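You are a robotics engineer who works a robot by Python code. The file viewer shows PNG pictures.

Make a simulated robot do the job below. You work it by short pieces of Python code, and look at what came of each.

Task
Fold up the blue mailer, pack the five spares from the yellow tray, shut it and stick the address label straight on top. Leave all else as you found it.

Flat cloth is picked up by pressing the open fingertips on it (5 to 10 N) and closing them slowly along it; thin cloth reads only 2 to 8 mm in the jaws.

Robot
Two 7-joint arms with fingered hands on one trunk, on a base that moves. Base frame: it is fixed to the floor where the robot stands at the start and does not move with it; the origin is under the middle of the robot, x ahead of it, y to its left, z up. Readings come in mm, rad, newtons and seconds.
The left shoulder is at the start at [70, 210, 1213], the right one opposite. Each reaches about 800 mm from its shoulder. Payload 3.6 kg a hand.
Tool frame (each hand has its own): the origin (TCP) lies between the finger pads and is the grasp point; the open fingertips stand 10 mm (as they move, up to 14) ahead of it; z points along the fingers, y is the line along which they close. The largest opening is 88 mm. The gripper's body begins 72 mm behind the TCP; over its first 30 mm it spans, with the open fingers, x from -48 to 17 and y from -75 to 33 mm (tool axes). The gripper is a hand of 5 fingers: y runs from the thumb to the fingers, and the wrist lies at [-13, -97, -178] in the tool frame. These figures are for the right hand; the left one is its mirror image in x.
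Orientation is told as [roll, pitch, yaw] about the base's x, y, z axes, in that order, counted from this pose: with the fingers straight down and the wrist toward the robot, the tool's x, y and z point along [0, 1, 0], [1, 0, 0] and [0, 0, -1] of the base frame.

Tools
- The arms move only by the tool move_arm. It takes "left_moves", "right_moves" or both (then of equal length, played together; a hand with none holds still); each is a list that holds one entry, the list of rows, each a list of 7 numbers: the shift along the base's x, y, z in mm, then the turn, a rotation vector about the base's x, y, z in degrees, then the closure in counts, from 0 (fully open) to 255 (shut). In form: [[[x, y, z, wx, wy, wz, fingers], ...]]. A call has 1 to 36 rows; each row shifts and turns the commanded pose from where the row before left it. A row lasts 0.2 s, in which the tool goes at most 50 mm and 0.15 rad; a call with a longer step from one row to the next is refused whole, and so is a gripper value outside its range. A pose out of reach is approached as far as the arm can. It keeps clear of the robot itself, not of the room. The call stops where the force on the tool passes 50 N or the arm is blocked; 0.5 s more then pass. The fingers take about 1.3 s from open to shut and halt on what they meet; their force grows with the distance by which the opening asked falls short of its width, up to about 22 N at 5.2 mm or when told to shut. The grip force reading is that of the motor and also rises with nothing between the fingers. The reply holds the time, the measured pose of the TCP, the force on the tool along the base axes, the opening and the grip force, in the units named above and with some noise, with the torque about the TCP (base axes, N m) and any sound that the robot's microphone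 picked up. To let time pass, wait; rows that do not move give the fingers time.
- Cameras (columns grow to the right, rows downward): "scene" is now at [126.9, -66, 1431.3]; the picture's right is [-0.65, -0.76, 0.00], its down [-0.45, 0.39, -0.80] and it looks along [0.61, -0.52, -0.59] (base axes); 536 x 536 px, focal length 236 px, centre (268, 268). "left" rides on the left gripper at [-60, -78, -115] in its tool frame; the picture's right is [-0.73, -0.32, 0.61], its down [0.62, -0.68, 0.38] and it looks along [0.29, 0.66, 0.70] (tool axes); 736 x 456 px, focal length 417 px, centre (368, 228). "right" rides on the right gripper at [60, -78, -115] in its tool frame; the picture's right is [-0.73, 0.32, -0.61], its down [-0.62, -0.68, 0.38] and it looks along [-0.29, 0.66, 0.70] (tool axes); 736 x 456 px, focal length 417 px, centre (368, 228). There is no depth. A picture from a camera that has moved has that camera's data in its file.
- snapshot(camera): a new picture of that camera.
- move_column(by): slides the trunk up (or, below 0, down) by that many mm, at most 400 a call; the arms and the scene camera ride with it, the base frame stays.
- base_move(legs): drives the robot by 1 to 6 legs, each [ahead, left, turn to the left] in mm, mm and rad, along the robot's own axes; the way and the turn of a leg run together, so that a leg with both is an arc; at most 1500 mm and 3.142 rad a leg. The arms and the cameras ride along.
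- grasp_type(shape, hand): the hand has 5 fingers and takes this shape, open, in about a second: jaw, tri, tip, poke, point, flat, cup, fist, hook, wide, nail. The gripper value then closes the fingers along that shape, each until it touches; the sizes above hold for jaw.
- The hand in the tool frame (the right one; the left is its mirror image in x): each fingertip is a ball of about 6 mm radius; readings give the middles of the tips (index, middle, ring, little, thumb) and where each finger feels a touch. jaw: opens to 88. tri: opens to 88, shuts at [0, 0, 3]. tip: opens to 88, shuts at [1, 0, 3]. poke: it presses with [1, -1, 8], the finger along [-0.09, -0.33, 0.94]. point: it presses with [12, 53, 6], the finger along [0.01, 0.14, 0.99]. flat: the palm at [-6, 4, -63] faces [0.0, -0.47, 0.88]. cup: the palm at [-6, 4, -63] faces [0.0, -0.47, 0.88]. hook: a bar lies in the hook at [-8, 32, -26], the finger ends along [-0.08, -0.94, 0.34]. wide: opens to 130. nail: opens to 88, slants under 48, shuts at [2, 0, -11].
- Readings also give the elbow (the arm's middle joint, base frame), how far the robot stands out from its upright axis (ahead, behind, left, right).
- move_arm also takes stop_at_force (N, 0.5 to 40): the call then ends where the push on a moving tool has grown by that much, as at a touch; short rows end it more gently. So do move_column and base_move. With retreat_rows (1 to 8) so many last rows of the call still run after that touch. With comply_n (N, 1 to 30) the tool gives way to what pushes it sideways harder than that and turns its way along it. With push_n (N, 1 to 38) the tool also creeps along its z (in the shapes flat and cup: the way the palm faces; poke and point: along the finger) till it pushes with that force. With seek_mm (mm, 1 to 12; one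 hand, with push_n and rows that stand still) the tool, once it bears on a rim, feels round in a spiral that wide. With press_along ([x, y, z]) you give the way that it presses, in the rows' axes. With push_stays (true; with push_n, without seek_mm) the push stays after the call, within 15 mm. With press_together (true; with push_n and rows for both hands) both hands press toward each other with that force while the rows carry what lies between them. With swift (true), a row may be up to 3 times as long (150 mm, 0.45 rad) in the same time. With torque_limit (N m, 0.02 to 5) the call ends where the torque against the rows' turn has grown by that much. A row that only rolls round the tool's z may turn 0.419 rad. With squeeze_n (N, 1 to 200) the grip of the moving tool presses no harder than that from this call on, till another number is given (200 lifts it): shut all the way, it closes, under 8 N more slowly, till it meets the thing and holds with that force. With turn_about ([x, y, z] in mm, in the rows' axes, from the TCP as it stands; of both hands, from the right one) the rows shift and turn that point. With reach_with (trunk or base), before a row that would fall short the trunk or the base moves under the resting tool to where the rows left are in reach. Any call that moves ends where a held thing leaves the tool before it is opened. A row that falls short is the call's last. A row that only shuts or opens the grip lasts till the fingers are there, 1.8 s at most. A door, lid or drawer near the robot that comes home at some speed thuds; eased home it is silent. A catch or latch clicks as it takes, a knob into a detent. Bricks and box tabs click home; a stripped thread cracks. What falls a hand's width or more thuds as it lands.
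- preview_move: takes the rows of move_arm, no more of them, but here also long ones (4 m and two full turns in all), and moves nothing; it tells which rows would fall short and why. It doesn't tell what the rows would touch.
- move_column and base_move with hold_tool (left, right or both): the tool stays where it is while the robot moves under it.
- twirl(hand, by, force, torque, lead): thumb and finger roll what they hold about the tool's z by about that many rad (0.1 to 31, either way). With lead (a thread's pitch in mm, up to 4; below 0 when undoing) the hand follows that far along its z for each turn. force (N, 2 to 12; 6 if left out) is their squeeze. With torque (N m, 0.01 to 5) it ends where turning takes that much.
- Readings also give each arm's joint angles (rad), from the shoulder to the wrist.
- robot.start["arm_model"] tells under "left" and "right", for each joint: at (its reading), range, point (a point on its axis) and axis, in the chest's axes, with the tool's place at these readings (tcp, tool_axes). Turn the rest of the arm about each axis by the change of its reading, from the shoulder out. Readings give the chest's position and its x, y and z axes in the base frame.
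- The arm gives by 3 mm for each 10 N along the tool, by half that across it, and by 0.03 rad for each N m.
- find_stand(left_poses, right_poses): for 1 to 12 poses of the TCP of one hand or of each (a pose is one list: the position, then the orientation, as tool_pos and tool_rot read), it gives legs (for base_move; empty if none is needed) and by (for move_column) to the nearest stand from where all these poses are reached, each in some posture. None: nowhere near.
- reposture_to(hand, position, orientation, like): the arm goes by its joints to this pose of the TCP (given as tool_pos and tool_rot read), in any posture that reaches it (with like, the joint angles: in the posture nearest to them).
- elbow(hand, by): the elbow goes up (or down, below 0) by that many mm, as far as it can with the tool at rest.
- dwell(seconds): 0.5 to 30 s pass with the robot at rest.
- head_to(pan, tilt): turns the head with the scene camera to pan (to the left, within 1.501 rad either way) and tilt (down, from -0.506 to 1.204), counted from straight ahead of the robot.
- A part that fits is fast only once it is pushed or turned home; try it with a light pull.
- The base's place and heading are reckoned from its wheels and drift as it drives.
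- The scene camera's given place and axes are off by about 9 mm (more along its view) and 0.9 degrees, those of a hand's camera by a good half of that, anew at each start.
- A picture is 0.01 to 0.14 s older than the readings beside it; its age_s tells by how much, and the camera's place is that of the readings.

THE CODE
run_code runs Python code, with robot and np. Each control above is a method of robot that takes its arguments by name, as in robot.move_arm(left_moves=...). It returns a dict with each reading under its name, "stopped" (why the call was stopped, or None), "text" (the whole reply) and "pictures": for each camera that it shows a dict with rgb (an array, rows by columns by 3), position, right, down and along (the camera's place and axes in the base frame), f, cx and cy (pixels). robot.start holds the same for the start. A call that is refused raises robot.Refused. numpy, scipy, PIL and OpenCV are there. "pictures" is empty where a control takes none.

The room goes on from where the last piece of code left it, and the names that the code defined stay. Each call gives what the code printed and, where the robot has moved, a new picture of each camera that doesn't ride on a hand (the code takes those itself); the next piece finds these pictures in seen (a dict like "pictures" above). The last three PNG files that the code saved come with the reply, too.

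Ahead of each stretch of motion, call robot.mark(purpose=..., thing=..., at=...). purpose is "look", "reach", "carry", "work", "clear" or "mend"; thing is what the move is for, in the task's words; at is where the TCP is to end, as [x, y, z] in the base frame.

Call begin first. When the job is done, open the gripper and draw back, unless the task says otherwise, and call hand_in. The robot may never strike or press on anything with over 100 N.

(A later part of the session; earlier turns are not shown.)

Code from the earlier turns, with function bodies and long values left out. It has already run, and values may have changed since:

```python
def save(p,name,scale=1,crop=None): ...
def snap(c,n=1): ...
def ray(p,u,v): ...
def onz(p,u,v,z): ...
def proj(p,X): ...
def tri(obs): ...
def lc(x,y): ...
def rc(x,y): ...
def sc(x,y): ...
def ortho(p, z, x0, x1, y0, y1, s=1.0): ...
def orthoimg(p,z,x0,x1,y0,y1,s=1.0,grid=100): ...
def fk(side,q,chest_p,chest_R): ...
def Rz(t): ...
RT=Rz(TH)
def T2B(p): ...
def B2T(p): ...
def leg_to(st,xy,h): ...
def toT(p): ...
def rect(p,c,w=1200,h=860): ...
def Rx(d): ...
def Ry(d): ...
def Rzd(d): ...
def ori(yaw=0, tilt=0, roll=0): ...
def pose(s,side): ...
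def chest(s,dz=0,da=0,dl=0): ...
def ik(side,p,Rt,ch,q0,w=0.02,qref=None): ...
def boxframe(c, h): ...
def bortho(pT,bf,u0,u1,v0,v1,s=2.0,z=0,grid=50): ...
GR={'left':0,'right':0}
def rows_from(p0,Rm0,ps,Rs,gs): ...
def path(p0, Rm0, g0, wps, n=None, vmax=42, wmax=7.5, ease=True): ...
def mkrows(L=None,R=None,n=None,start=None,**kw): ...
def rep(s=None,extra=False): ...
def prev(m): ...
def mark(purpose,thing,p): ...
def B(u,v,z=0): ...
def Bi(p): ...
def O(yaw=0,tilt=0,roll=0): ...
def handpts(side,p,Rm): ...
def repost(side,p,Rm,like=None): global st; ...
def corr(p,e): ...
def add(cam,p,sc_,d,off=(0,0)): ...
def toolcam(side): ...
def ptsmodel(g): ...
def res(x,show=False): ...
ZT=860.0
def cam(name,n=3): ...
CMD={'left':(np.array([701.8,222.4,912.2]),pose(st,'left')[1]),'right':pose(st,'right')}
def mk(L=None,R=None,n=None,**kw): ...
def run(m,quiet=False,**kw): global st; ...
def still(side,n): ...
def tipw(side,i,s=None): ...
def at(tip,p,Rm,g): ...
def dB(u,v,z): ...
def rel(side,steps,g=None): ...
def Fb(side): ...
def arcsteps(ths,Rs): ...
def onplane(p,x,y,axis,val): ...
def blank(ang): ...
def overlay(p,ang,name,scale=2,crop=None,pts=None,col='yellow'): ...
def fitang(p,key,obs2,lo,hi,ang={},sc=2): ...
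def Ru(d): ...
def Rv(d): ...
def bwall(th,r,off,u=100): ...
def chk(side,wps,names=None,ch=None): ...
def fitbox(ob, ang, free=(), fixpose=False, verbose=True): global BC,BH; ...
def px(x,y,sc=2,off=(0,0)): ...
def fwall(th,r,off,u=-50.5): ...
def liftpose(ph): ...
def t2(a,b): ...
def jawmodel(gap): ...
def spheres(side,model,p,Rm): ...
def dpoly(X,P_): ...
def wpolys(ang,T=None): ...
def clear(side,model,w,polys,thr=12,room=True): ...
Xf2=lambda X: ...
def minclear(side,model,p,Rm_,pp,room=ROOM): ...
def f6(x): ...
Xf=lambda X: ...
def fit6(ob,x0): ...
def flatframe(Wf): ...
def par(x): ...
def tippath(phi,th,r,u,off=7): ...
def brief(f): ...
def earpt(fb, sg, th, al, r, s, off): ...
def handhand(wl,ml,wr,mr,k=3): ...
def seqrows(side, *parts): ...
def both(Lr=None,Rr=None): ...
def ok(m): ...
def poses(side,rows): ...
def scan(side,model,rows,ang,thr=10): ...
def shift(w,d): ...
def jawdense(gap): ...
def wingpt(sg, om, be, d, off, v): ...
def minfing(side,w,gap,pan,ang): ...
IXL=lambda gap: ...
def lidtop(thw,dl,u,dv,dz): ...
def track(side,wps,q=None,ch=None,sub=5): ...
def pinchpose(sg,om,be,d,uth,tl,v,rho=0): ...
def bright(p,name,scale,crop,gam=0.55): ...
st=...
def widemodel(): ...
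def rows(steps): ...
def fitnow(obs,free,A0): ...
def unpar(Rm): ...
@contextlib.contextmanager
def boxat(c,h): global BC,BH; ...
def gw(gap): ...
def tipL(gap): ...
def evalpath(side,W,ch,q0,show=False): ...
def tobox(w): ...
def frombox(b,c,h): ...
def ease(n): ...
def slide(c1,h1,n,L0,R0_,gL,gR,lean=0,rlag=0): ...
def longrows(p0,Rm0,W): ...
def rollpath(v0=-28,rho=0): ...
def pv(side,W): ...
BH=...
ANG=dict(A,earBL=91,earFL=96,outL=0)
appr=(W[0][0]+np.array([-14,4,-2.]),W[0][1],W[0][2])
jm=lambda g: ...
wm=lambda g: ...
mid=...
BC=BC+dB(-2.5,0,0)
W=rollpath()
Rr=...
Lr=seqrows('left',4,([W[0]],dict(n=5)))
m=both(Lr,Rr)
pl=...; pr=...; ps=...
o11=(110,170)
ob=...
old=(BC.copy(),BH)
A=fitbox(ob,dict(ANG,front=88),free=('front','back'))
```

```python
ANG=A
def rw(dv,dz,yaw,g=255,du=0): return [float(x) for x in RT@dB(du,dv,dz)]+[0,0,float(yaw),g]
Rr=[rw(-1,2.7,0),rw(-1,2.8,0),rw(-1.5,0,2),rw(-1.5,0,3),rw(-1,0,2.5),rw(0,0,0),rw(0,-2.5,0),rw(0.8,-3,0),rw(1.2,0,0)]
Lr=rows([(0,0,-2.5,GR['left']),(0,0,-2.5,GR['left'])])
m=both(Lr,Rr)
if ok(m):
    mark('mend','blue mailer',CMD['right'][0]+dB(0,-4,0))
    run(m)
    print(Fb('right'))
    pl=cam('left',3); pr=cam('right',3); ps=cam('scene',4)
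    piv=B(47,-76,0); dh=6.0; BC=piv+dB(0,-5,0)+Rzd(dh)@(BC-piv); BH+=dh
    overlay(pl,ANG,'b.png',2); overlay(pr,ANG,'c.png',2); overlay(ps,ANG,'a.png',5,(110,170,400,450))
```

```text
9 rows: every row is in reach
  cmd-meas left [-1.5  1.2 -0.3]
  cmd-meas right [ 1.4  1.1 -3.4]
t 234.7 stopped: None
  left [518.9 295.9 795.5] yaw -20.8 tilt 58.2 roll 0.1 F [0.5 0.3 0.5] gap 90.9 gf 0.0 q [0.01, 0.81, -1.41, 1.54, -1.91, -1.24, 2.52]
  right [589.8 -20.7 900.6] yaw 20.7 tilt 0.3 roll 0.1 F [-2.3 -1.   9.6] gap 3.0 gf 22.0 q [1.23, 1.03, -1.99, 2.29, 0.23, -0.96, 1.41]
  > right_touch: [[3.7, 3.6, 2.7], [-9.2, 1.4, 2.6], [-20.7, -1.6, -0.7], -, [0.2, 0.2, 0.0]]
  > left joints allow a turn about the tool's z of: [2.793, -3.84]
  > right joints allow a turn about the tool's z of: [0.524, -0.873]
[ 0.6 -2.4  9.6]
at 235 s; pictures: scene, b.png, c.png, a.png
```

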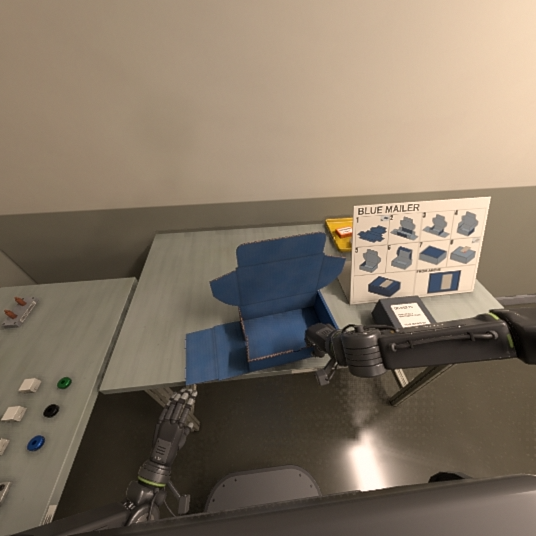

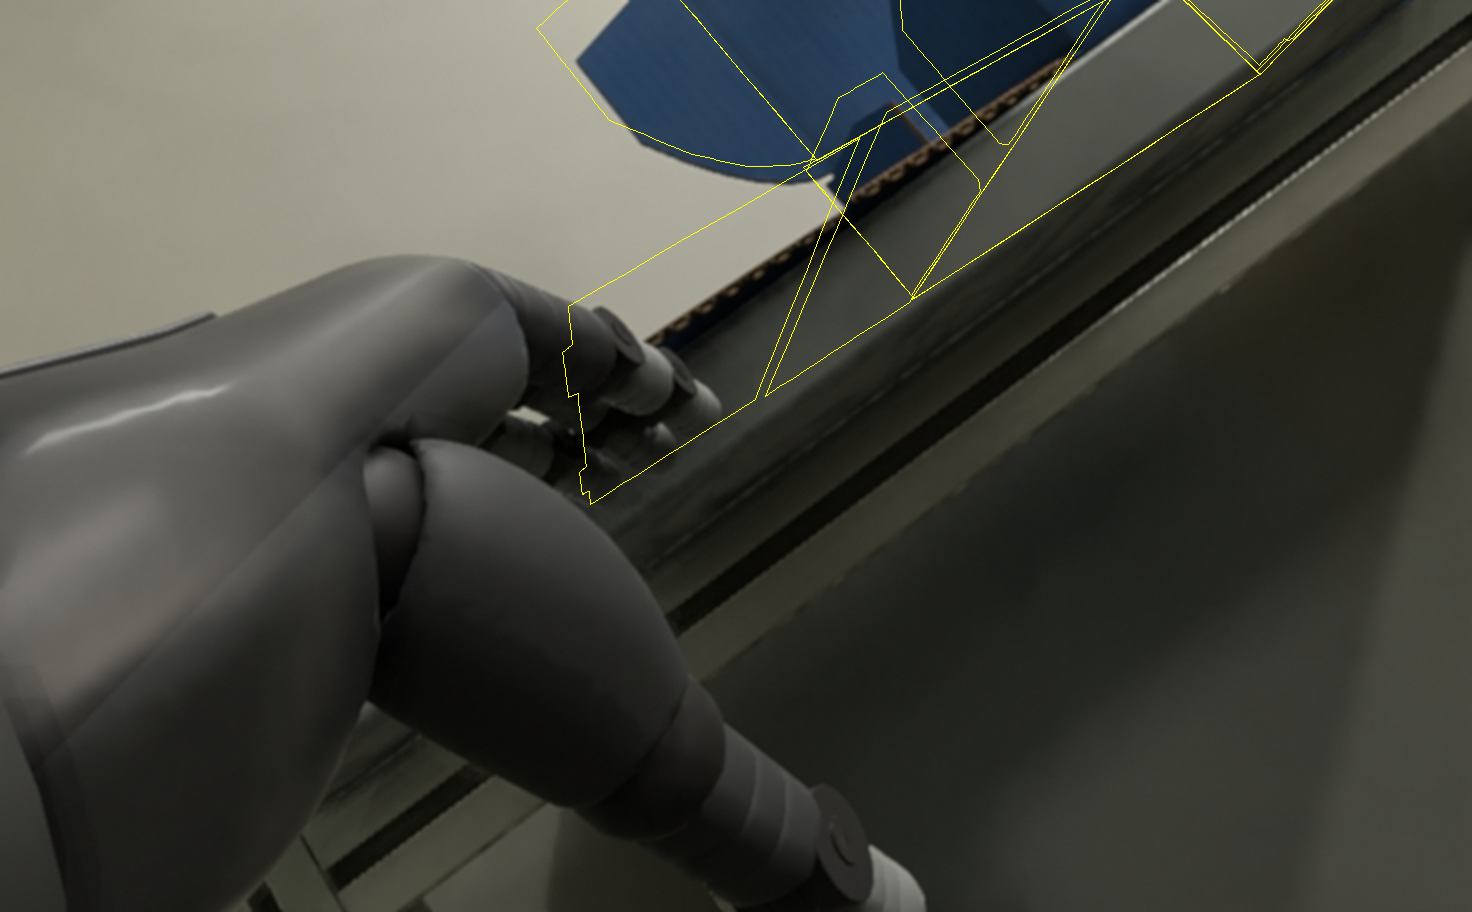

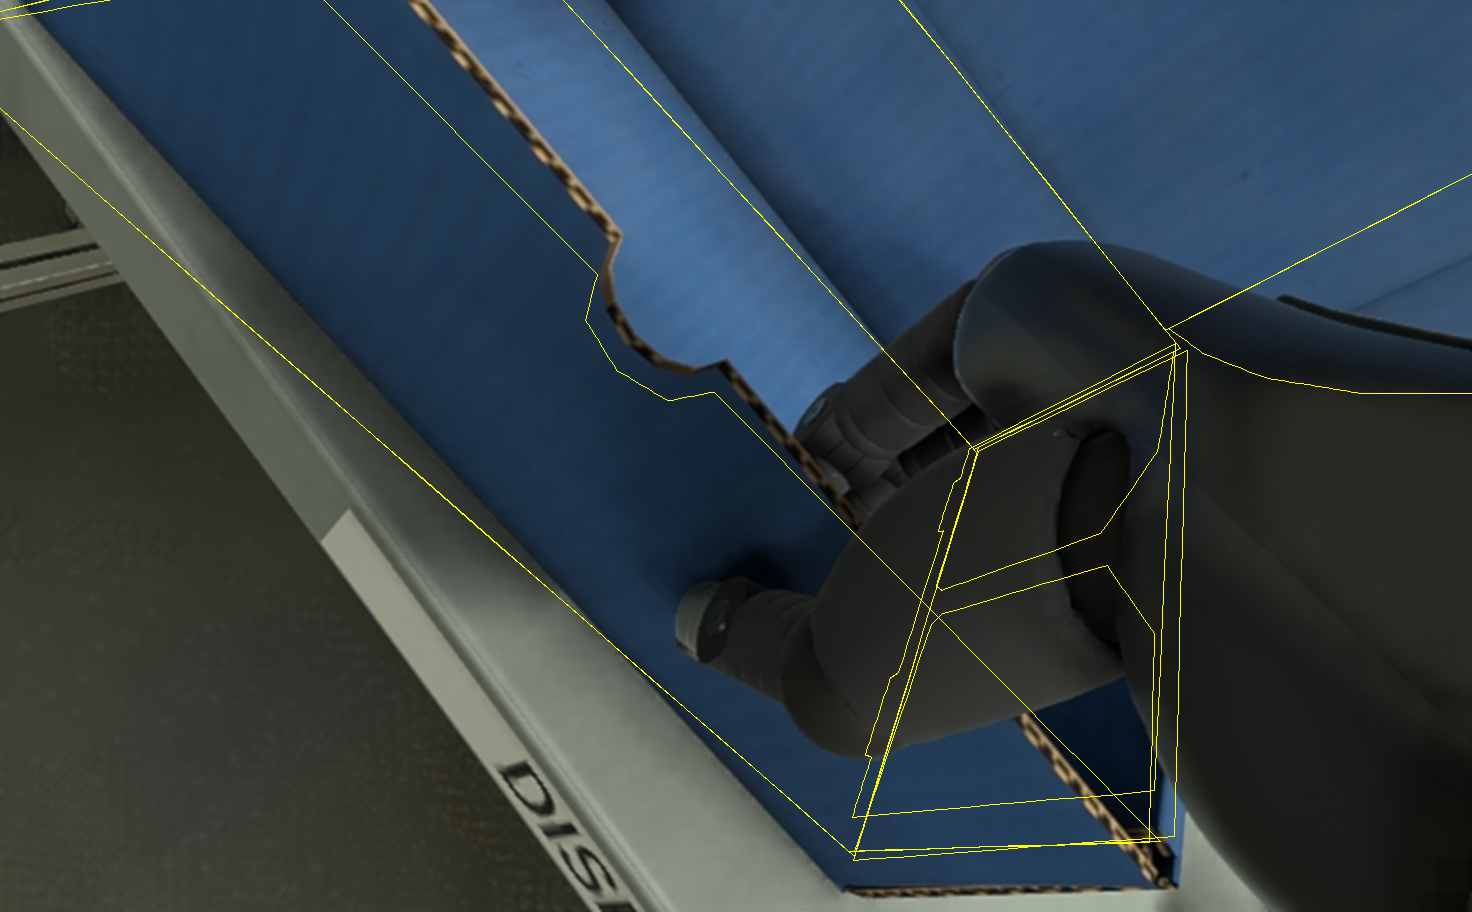

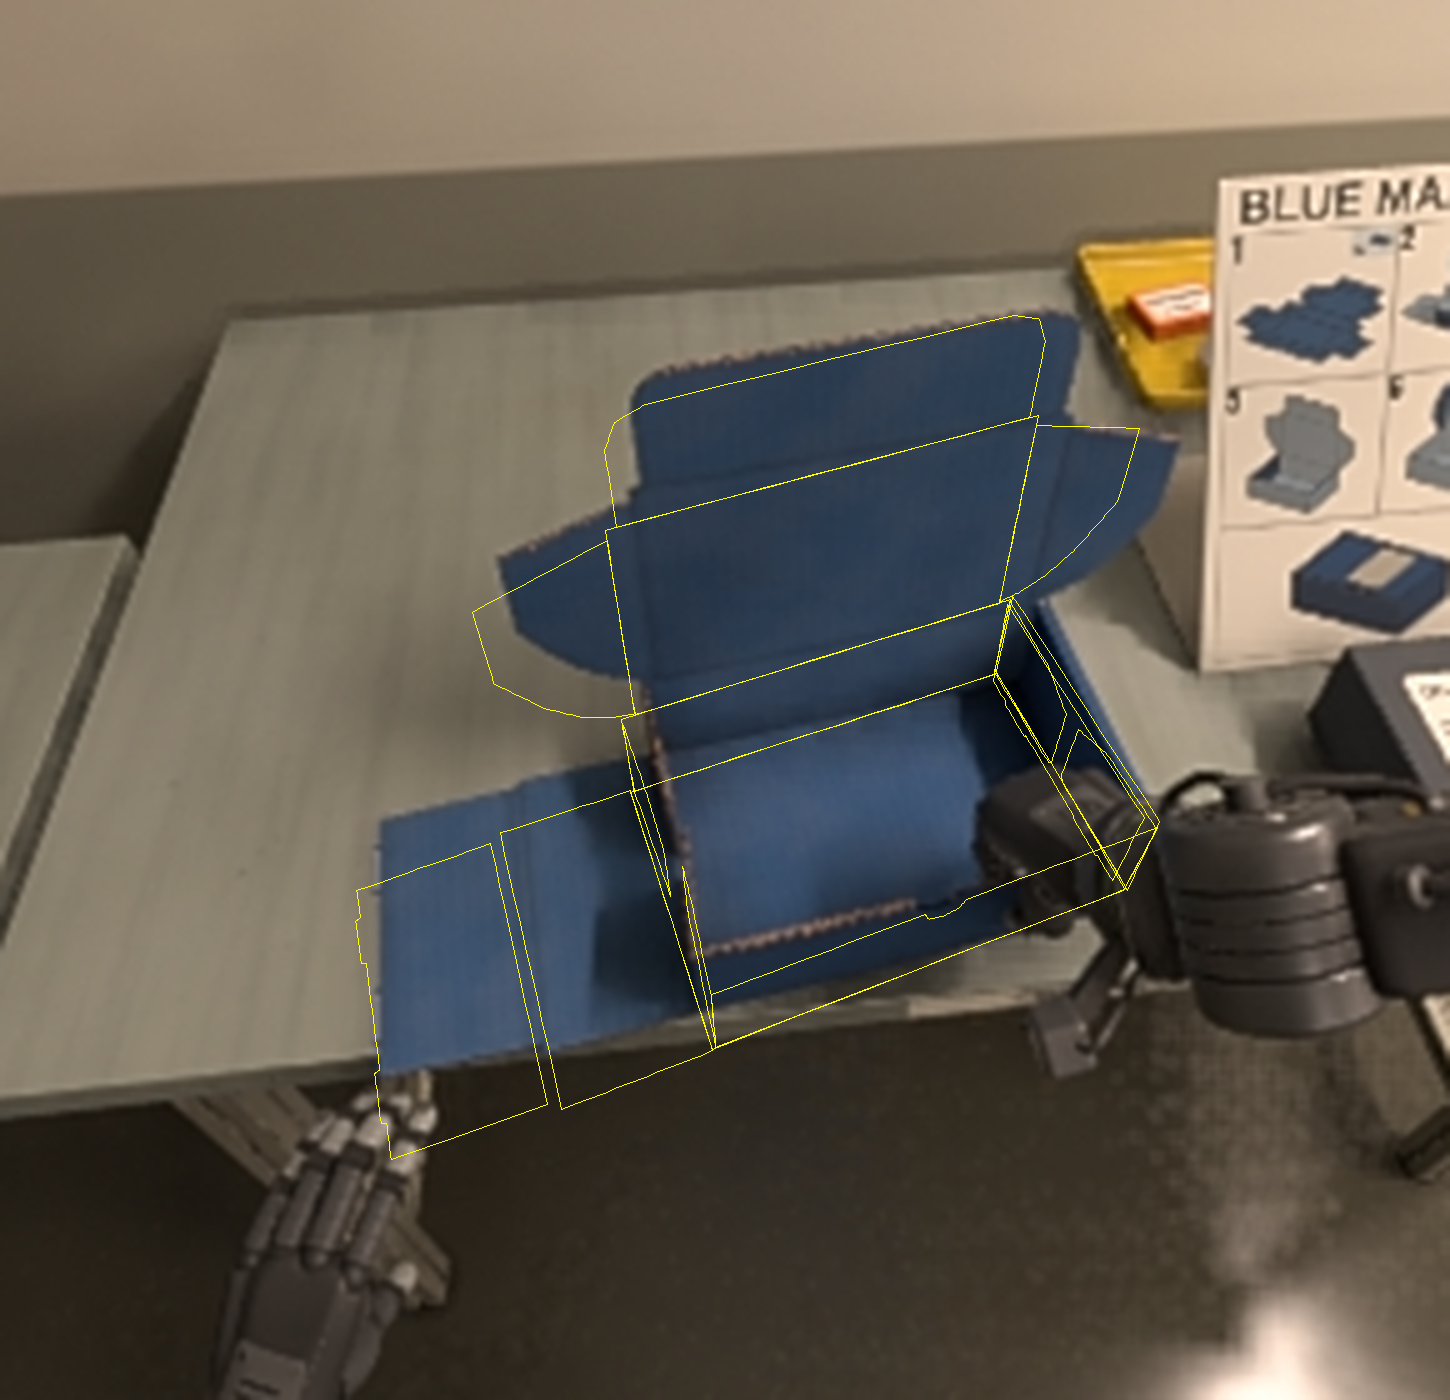

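```python
BC=np.array([661.5,36.,ZT]); BH=8.0
def rT(da,dl,dz,g,yaw=0): return [float(x) for x in RT@np.array([da,dl,dz],float)]+[0,0,float(yaw),float(g)]
Rr=[rT(-1,0,2.7,255),rT(-1,-2,2.8,255),rT(-1.5,-7,0,255),rT(-1.5,-8,0,255),rT(-1.5,-7,0,255),rT(-0.5,-2,0,255),rT(0,0,-2.5,255),rT(0.8,0,-3,255),rT(1.2,0,0,255)]
gl=GR['left']; Lr=[rT(0,0,0,gl),rT(0,-2,0,gl),rT(0,-7,0,gl),rT(0,-8,0,gl),rT(0,-7,0,gl),rT(0,-3,0,gl)]
m=both(Lr,Rr)
if ok(m):
    mark('mend','blue mailer',CMD['right'][0]+np.array([-5,-26,0]))
    run(m)
    print(Fb('right'))
    pl=cam('left',3); pr=cam('right',3); ps=cam('scene',4)
    piv=B(47,-76,0); dh=5.0; BC=piv+np.array([-6,-26,0])+Rzd(dh)@(BC-piv); BH+=dh
    overlay(pl,ANG,'b.png',2); overlay(pr,ANG,'c.png',2); overlay(ps,ANG,'a.png',5,(110,170,400,450))
```

```text
9 rows: every row is in reach
  cmd-meas left [-1.9  1.4 -0.3]
  cmd-meas right [ 1.4  0.9 -4.2]
t 236.7 stopped: None
  left [519.3 268.7 795.5] yaw -20.8 tilt 58.2 roll 0.1 F [0.2 0.4 0.2] gap 90.9 gf 0.1 q [0.01, 0.75, -1.4, 1.54, -1.9, -1.22, 2.45]
  right [584.8 -46.5 901.4] yaw 20.7 tilt 0.3 roll 0.1 F [-0.4 -0.4  9.9] gap 3.2 gf 21.8 q [1.23, 1.13, -2.0, 2.31, 0.22, -0.9, 1.36]
  > right_touch: [[7.7, 2.7, 2.6], [-7.8, 0.9, 2.2], [-23.3, 0.5, -0.8], -, [0.7, -0.7, 0.5]]
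  > left joints allow a turn about the tool's z of: [2.793, -3.84]
  > right joints allow a turn about the tool's z of: [0.524, -0.698]
[ 0.3 -0.4  9.9]
at 237 s; pictures: scene, b.png, c.png, a.png
```

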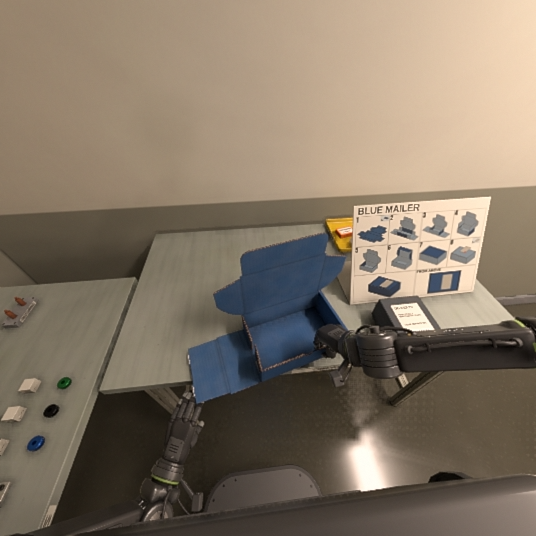

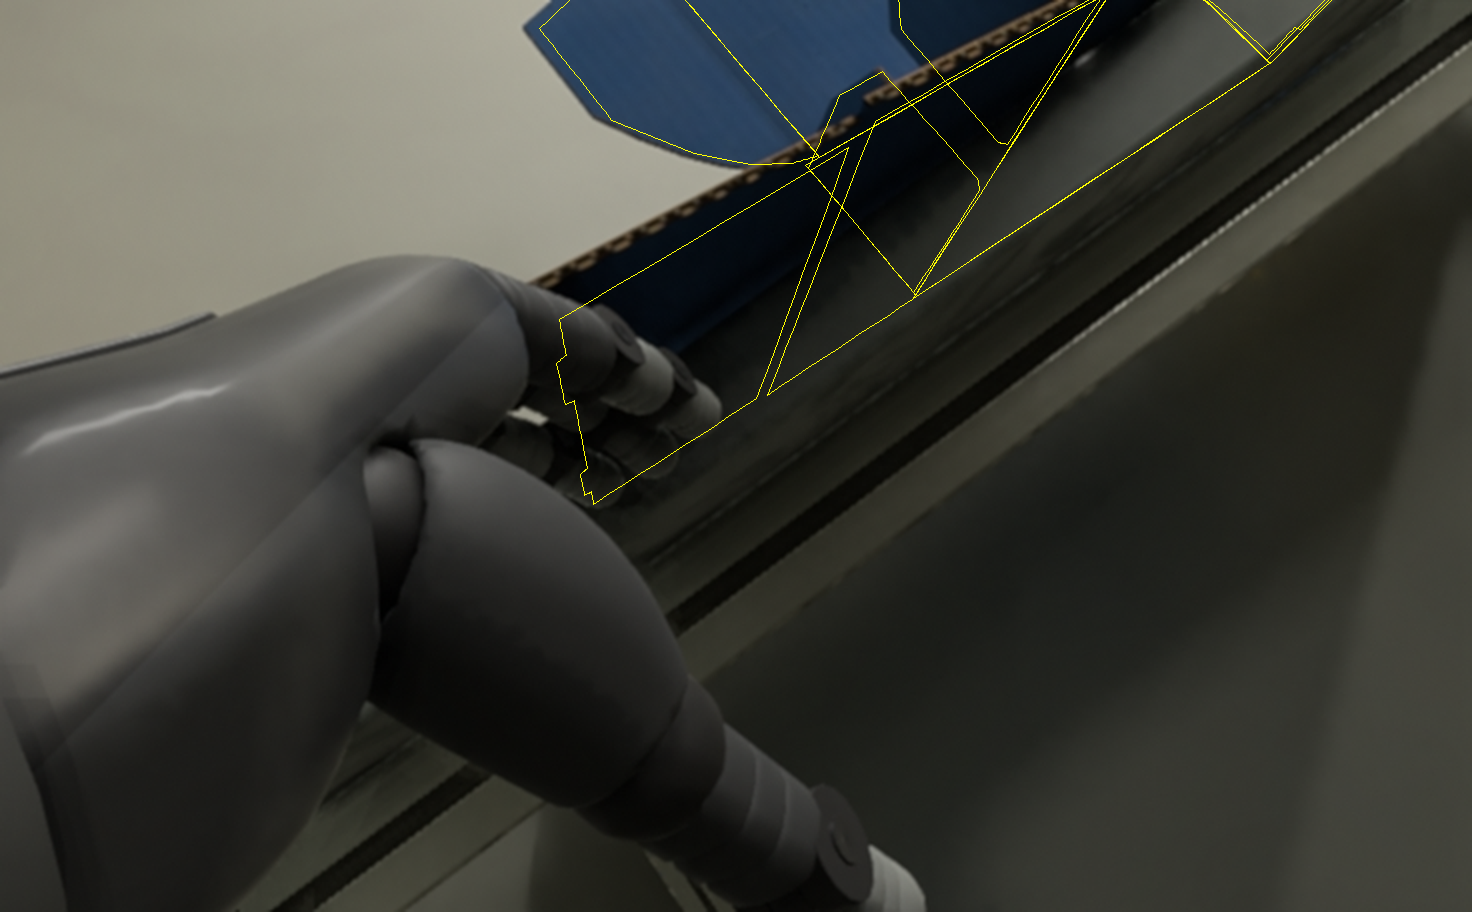

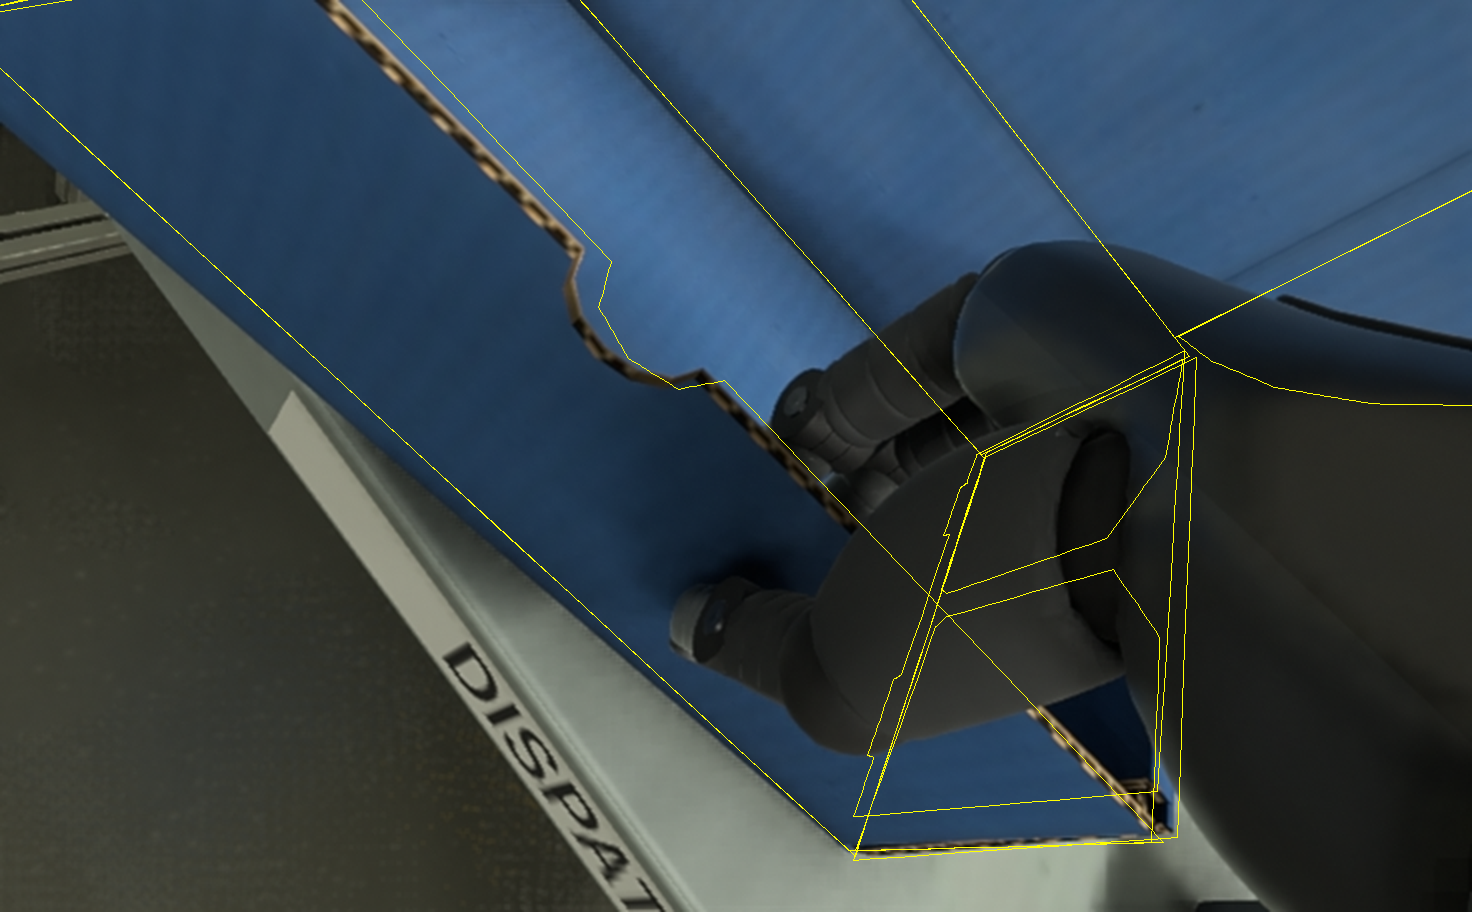

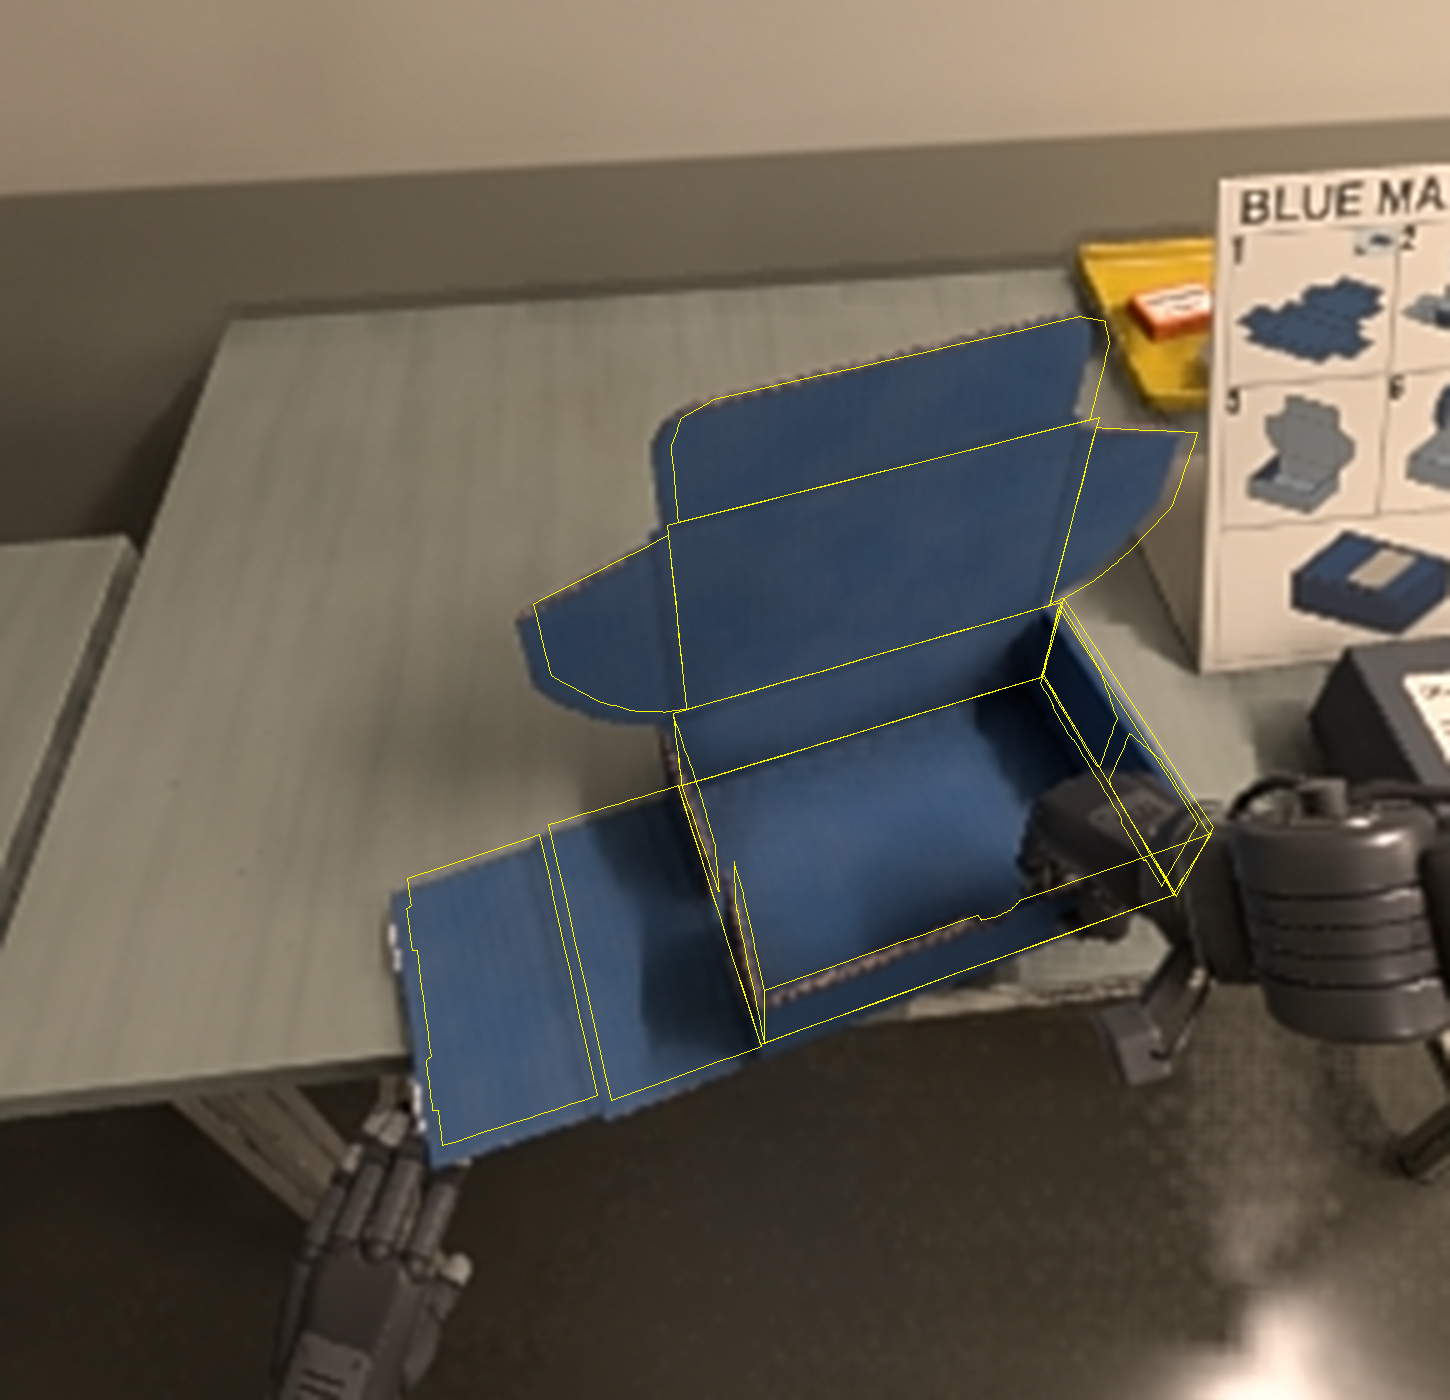

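```python
ob=[(pr,(120,-77,0),px(845,851)),(pr,('front',2),px(1165,833)),(pr,('front',3),px(702,375)),(pr,('front',7),px(580,248)),
    (ps,('inL',11),px(431,1169,5,o11)),(ps,('inL',2),px(390,895,5,o11)),(ps,('outL',3),px(608,1122,5,o11)),(ps,('front',8),px(763,1004,5,o11)),(pl,('dustL',5),px(523,28))]
ANG=fitbox(ob,dict(ANG,front=88),free=('front','back'))
print('corner',B(-274.6,-70,0))
for s_ in ['left','right']: print(s_,[np.round(Bi(tipw(s_,i)),1).tolist() for i in range(5)])
CMD['left']=(pose(st,'left')[0],CMD['left'][1])
def rollW(v0=-28,rho=0):
    W=[];AN=[]
    def f(om,be,d,v,yaw,tl,gap,dz=0,rh=0):
        W.append(at(tipL(gap),B(*(wingpt(-1,om,be,d,7,v)+[0,0,dz])),par([rh,yaw,tl]),gw(gap))); AN.append(dict(ANG,outL=om,inL=be))
    f(1,0,58,-54,-38,58,90)
    f(10,0,58,-54,-45,58,90)
    f(25,0,58,-50,-57,56,90)
    f(45,0,58,-45,-72,50,90)
    f(70,8,58,-40,-83,38,90)
    f(88,25,58,v0-5,-89,25,90)
    f(89,60,58,v0-5,-90,14,90,0,rho*.3)
    f(89,95,58,v0-5,-90,6,84,0,rho*.6)
    f(89,125,58,v0-5,-90,0,62,0,rho)
    f(89,150,58,v0-5,-90,0,38,0,rho)
    f(89,163,58,v0-5,-90,0,25,0,rho)
    return W,AN
W,AN=rollW()
wR=(pose(st,'right')[0],CMD['right'][1])
for w,a in zip(W,AN):
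    gap=130*(1-w[2]/255)
    print(np.round(Bi(w[0])),'th',np.round(Bi(w[0]+w[1]@np.array([0,-gap/2-6,2]))),clear('left',jawdense(min(gap,88)),w,wpolys(a),9)[:6],handhand(w,jawmodel(gap),wR,jawmodel(2),1))
fin=[(B(-117.5,-28,27),W[-1][1],255),(B(-117.5,-28,6),W[-1][1],255),(B(-117.5,-28,110),W[-1][1],150)]
print(pv('left',W+fin))
```

```text
BC [646.9  20.3 860. ] BH 14.4 {'front': 87.0, 'back': 89.3, 'earBR': 90, 'earFR': 90, 'outR': 90, 'inR': 180, 'lid': 0.2, 'earBL': 91, 'earFL': 96, 'outL': 0} res [ 0.   0.2 -6.6 -0.9 -1.1 -0.4  0.3  2.8  2.8 -0.2  2.7  1.   0.1 -1.7 -0.4  0.4  0.6 -0.1]
corner [510.9 268.9 860. ]
left [[-253.1, -42.6, -22.9], [-263.1, -33.2, -22.4], [-276.0, -26.9, -20.2], [-295.4, -32.1, -13.1], [-287.6, -83.9, -108.6]]
right [[40.7, -72.0, 38.1], [57.7, -71.3, 39.5], [72.0, -69.7, 42.6], [84.4, -69.4, 52.2], [47.4, -80.7, 40.2]]
[-281.  -73.  -45.] th [-296.  -93.  -90.] [(-5, 'td1', 'inL'), (-4, 'td2', 'inL'), (-3, 'dip1', 'inL'), (-3, 'dip2', 'inL'), (1, 'dp1', 'inL'), (2, 'tip1', 'inL')] [(293, 'dip1', 'cam')]
[-282.  -71.  -23.] th [-300.  -88.  -68.] [(-5, 'dip1', 'inL'), (-5, 'dip2', 'inL'), (-4, 'td1', 'inL'), (-2, 'td2', 'inL'), (-1, 'dp1', 'inL'), (2, 'dp2', 'inL')] [(284, 'dip1', 'cam')]
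[-277.  -62.   13.] th [-299.  -77.  -30.] [(-6, 'dip1', 'inL'), (-2, 'dip2', 'inL'), (-2, 'dp1', 'inL'), (-2, 'td1', 'inL'), (1, 'td2', 'inL'), (2, 'dp2', 'inL')] [(264, 'tip1', 'cam')]
[-257.  -51.   58.] th [-287.  -60.   17.] [(-1, 'dip1', 'inL'), (0, 'td1', 'inL'), (1, 'dp1', 'inL'), (1, 'tip1', 'inL'), (2, 'dip2', 'inL'), (3, 'td2', 'inL')] [(232, 'tip1', 'cam')]
[-207.  -40.  104.] th [-246.  -45.   71.] [(1, 'tip1', 'inL'), (3, 'td1', 'inL'), (3, 'tip2', 'inL'), (5, 'dip1', 'inL'), (5, 'td2', 'inL'), (6, 'dip2', 'inL')] [(179, 'tip1', 'cam')]
[-151.  -29.  119.] th [-196.  -30.   96.] [(1, 'tip1', 'inL'), (1, 'tip2', 'inL'), (3, 'tip3', 'inL'), (6, 'td1', 'inL'), (6, 'td2', 'inL'), (8, 'td3', 'inL')] [(128, 'tip1', 'mcp1')]
[-121.  -28.  108.] th [-170.  -28.   94.] [(0, 'tip2', 'inL'), (1, 'tip1', 'inL'), (3, 'tip3', 'inL'), (7, 'td2', 'inL'), (8, 'td1', 'inL')] [(94, 'tip1', 'mcp1')]
[-105.  -28.   81.] th [-153.  -28.   74.] [(0, 'tip2', 'inL'), (1, 'tip1', 'inL'), (3, 'tip3', 'inL'), (8, 'td2', 'inL'), (9, 'td1', 'inL')] [(80, 'dip1', 'mcp1')]
[-100.  -28.   55.] th [-137.  -28.   53.] [(0, 'tip2', 'inL'), (1, 'tip1', 'inL'), (3, 'tip3', 'inL'), (8, 'td2', 'inL'), (9, 'td1', 'inL'), (9, 'thIP', 'outL')] [(80, 'pip1', 'mcp1')]
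[-103.  -28.   35.] th [-128.  -28.   33.] [(1, 'tip1', 'inL'), (1, 'tip2', 'inL'), (2, 'tip3', 'inL'), (3, 'th', 'outL'), (6, 'thIP', 'outL'), (6, 'thMCP', 'outL')] [(93, 'pip1', 'pip1')]
[-108.  -28.   27.] th [-126.  -28.   25.] [(1, 'th', 'outL'), (1, 'tip1', 'inL'), (1, 'tip2', 'inL'), (2, 'tip3', 'inL'), (6, 'td2', 'inL'), (6, 'tip4', 'inL')] [(102, 'pip1', 'pip1')]
every row is in reach
at 237 s; pictures: scene
```

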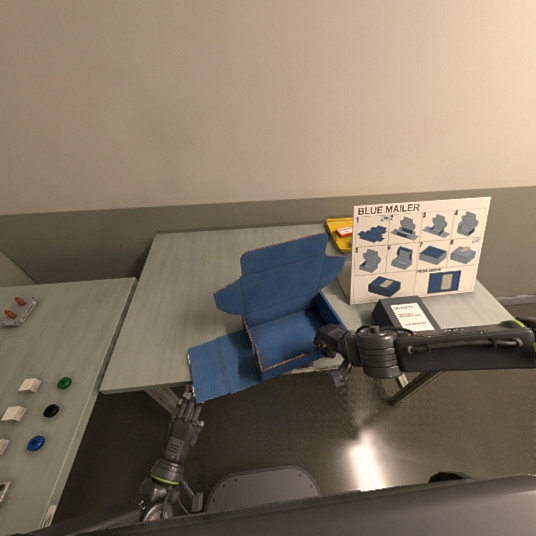

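```python
W,AN=rollW(v0=-21)
Lr=seqrows('left',(W[:7],dict(vmax=26,wmax=5.5)))
m=both(Lr,None)
if ok(m):
    mark('work','left side wall of the blue mailer',W[6][0])
    run(m)
    print(Fb('left'),Fb('right'),[np.round(Bi(tipw('left',i)),1).tolist() for i in range(5)],B2T(st['left_elbow']))
    pl=cam('left',3); ps=cam('scene',4)
    overlay(pl,AN[6],'b.png',2); overlay(ps,AN[6],'a.png',5,(110,170,400,450))
```

```text
15 rows: every row is in reach
  cmd-meas left [-1.2 -0.9 -1.6]
t 240.3 stopped: None
  left [597.7 133.  969.4] yaw -75.6 tilt 14.3 roll 0.3 F [-0.8  1.1  0.5] gap 90.8 gf 0.1 q [0.75, 0.74, -1.18, 2.12, -2.08, 0.79, 3.01]
  right [587.  -44.9 900.9] yaw 20.7 tilt 0.3 roll 0.1 F [0.8 1.  7. ] gap 3.8 gf 22.8 q [1.23, 1.13, -2.0, 2.31, 0.22, -0.9, 1.36]
  > left_touch: [-, [5.6, 53.2, 8.7], -, -, -]
  > right_touch: [[1.9, 2.9, 1.6], [-7.8, 2.1, 3.8], [-21.6, 0.0, -1.2], -, [0.2, 0.2, 0.3]]
  > left joints allow a turn about the tool's z of: [5.061, 0.0]
[-1.2 -0.5  0.5] [-0.8  1.   7. ] [[-72.3, -25.7, 119.6], [-71.5, -10.7, 119.8], [-71.6, 3.5, 123.0], [-77.8, 16.3, 138.9], [-171.2, -19.8, 96.1]] [ 451.1  533.5 1105. ]
at 240 s; pictures: scene, b.png, a.png
```

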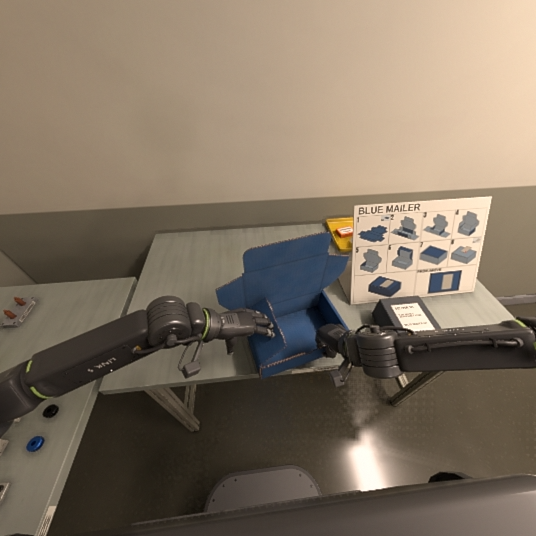

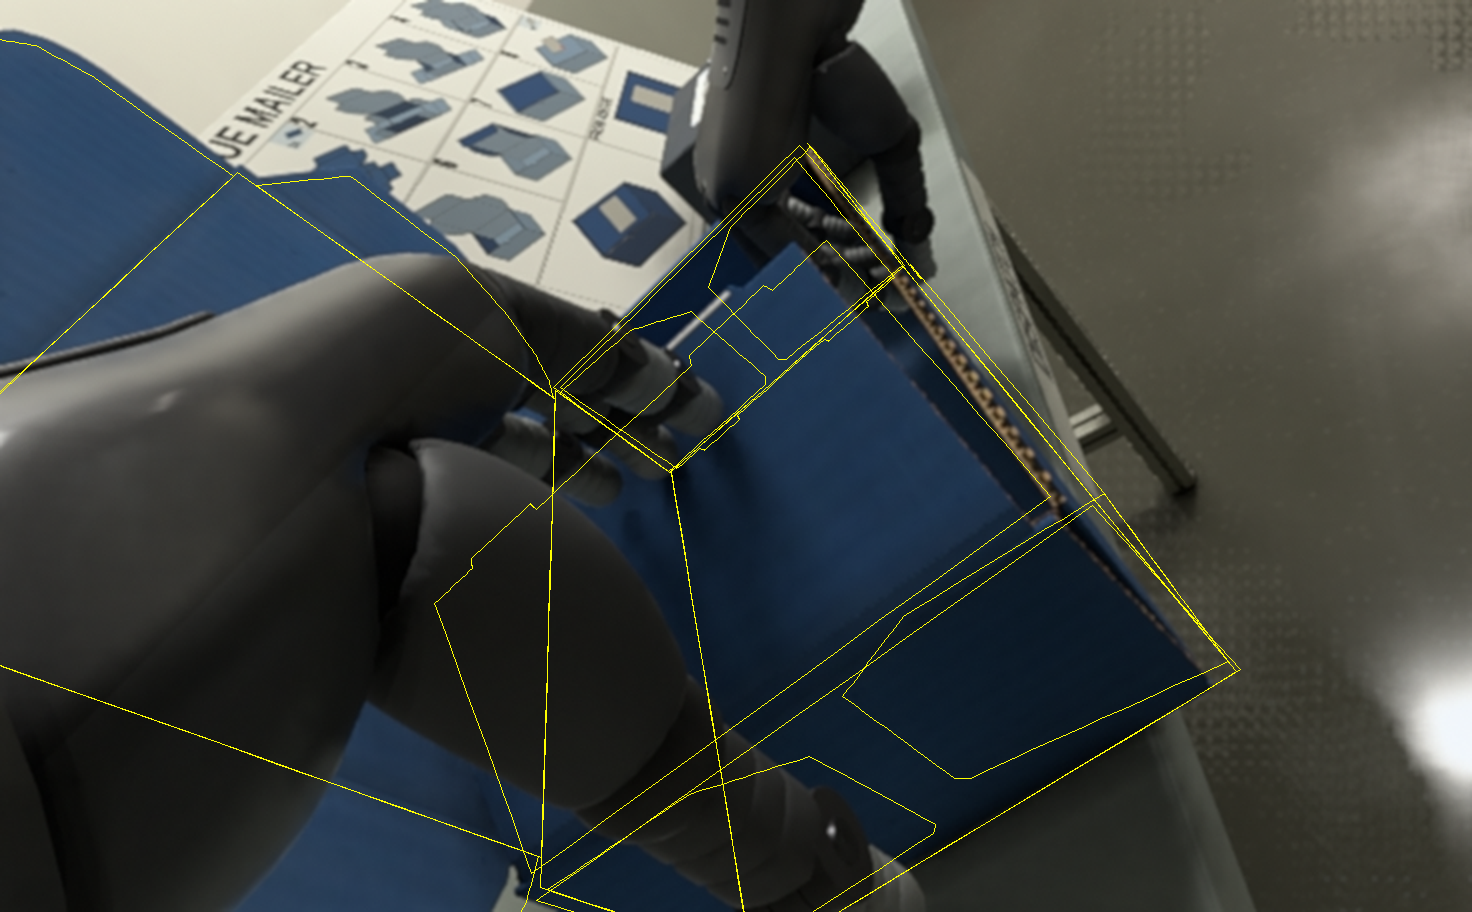

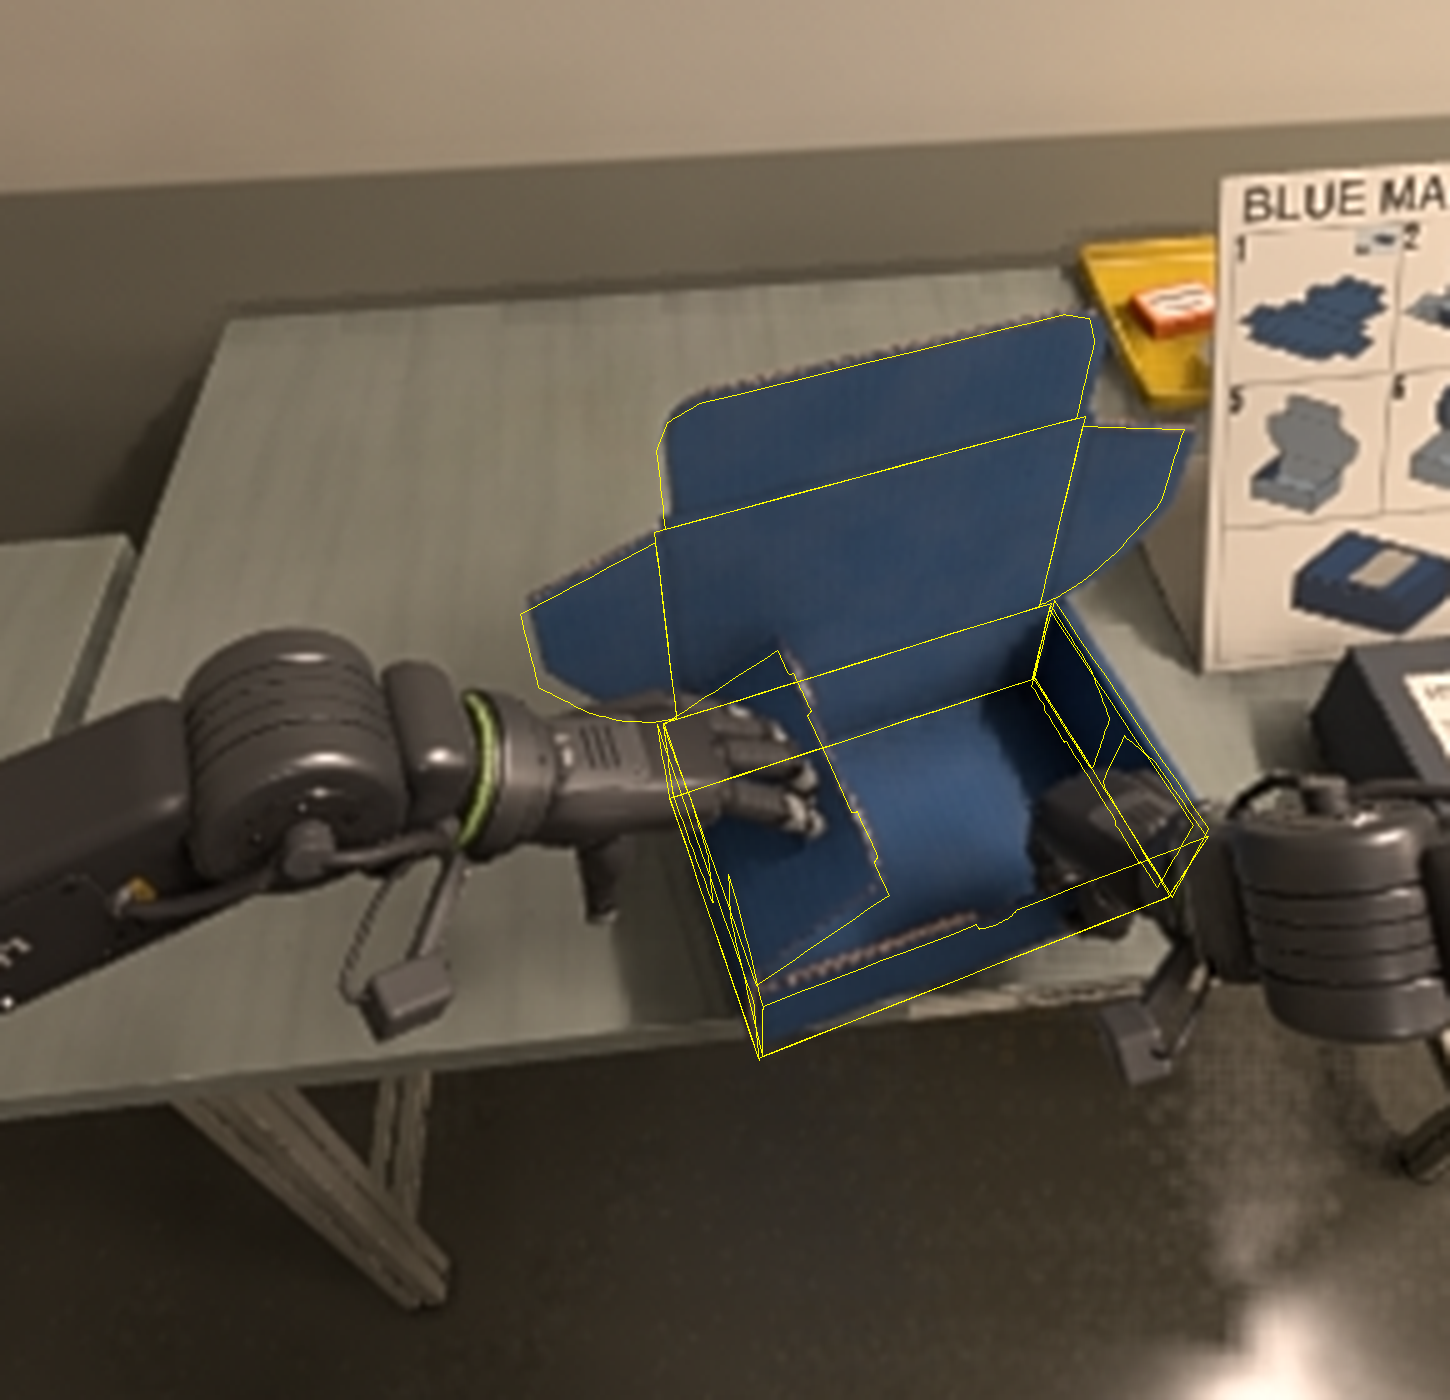

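```python
pr=cam('right',3)
bl=blank(AN[6]); print(bl['outL'])
ob=[(pl,(-120,-77,0),px(1212,686)),(pl,('outL',3),px(1063,530)),(pl,('inL',11),px(794,241)),(pl,('back',3),px(516,868)),
    (ps,('dustL',5),px(531,600,5,o11)),(ps,('dustR',5),px(1194,431,5,o11)),(ps,('front',8),px(762,988,5,o11)),(ps,('front',7),px(976,916,5,o11)),(pl,('front',2),px(808,152))]
A=fitbox(ob,AN[6],free=('front','back','outL','inL'))
ANG=dict(ANG,front=A['front'],back=A['back'])
overlay(pl,A,'b.png',2); overlay(pr,A,'c.png',2)
W,AN=rollW(v0=-21)
CMD['left']=(pose(st,'left')[0],CMD['left'][1])
Lr=seqrows('left',(W[7:],dict(n=11)))
print(pv('left',W[7:]+[(B(-117.5,-21,27),W[-1][1],255),(B(-117.5,-21,6),W[-1][1],255),(B(-117.5,-21,110),W[-1][1],150)]))
print([np.round(Bi(tipw('left',i)),1).tolist() for i in range(5)])
```

```text
[[-119.   -77.     1. ]
 [-119.    77.     1. ]
 [-120.3   77.    77. ]
 [-120.3  -77.    77. ]]
BC [650.7  16.8 860. ] BH 12.5 {'front': 87.9, 'back': 89.4, 'earBR': 90, 'earFR': 90, 'outR': 90, 'inR': 180, 'lid': 0.2, 'earBL': 91, 'earFL': 96, 'outL': 87.2, 'inL': 54.5} res [ 0.6 -0.9 -0.4  0.1 -0.3  0.4  4.3  2.1  0.3 -1.1  1.9 -0.2 -0.4  0.1 -0.2 -0.3 -0.6 -4.9]
every row is in reach
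[[-75.6, -31.0, 119.6], [-75.4, -15.9, 119.8], [-75.9, -1.8, 123.0], [-82.5, 10.8, 138.9], [-174.8, -28.3, 96.1]]
at 240 s; pictures: scene, b.png, c.png
```

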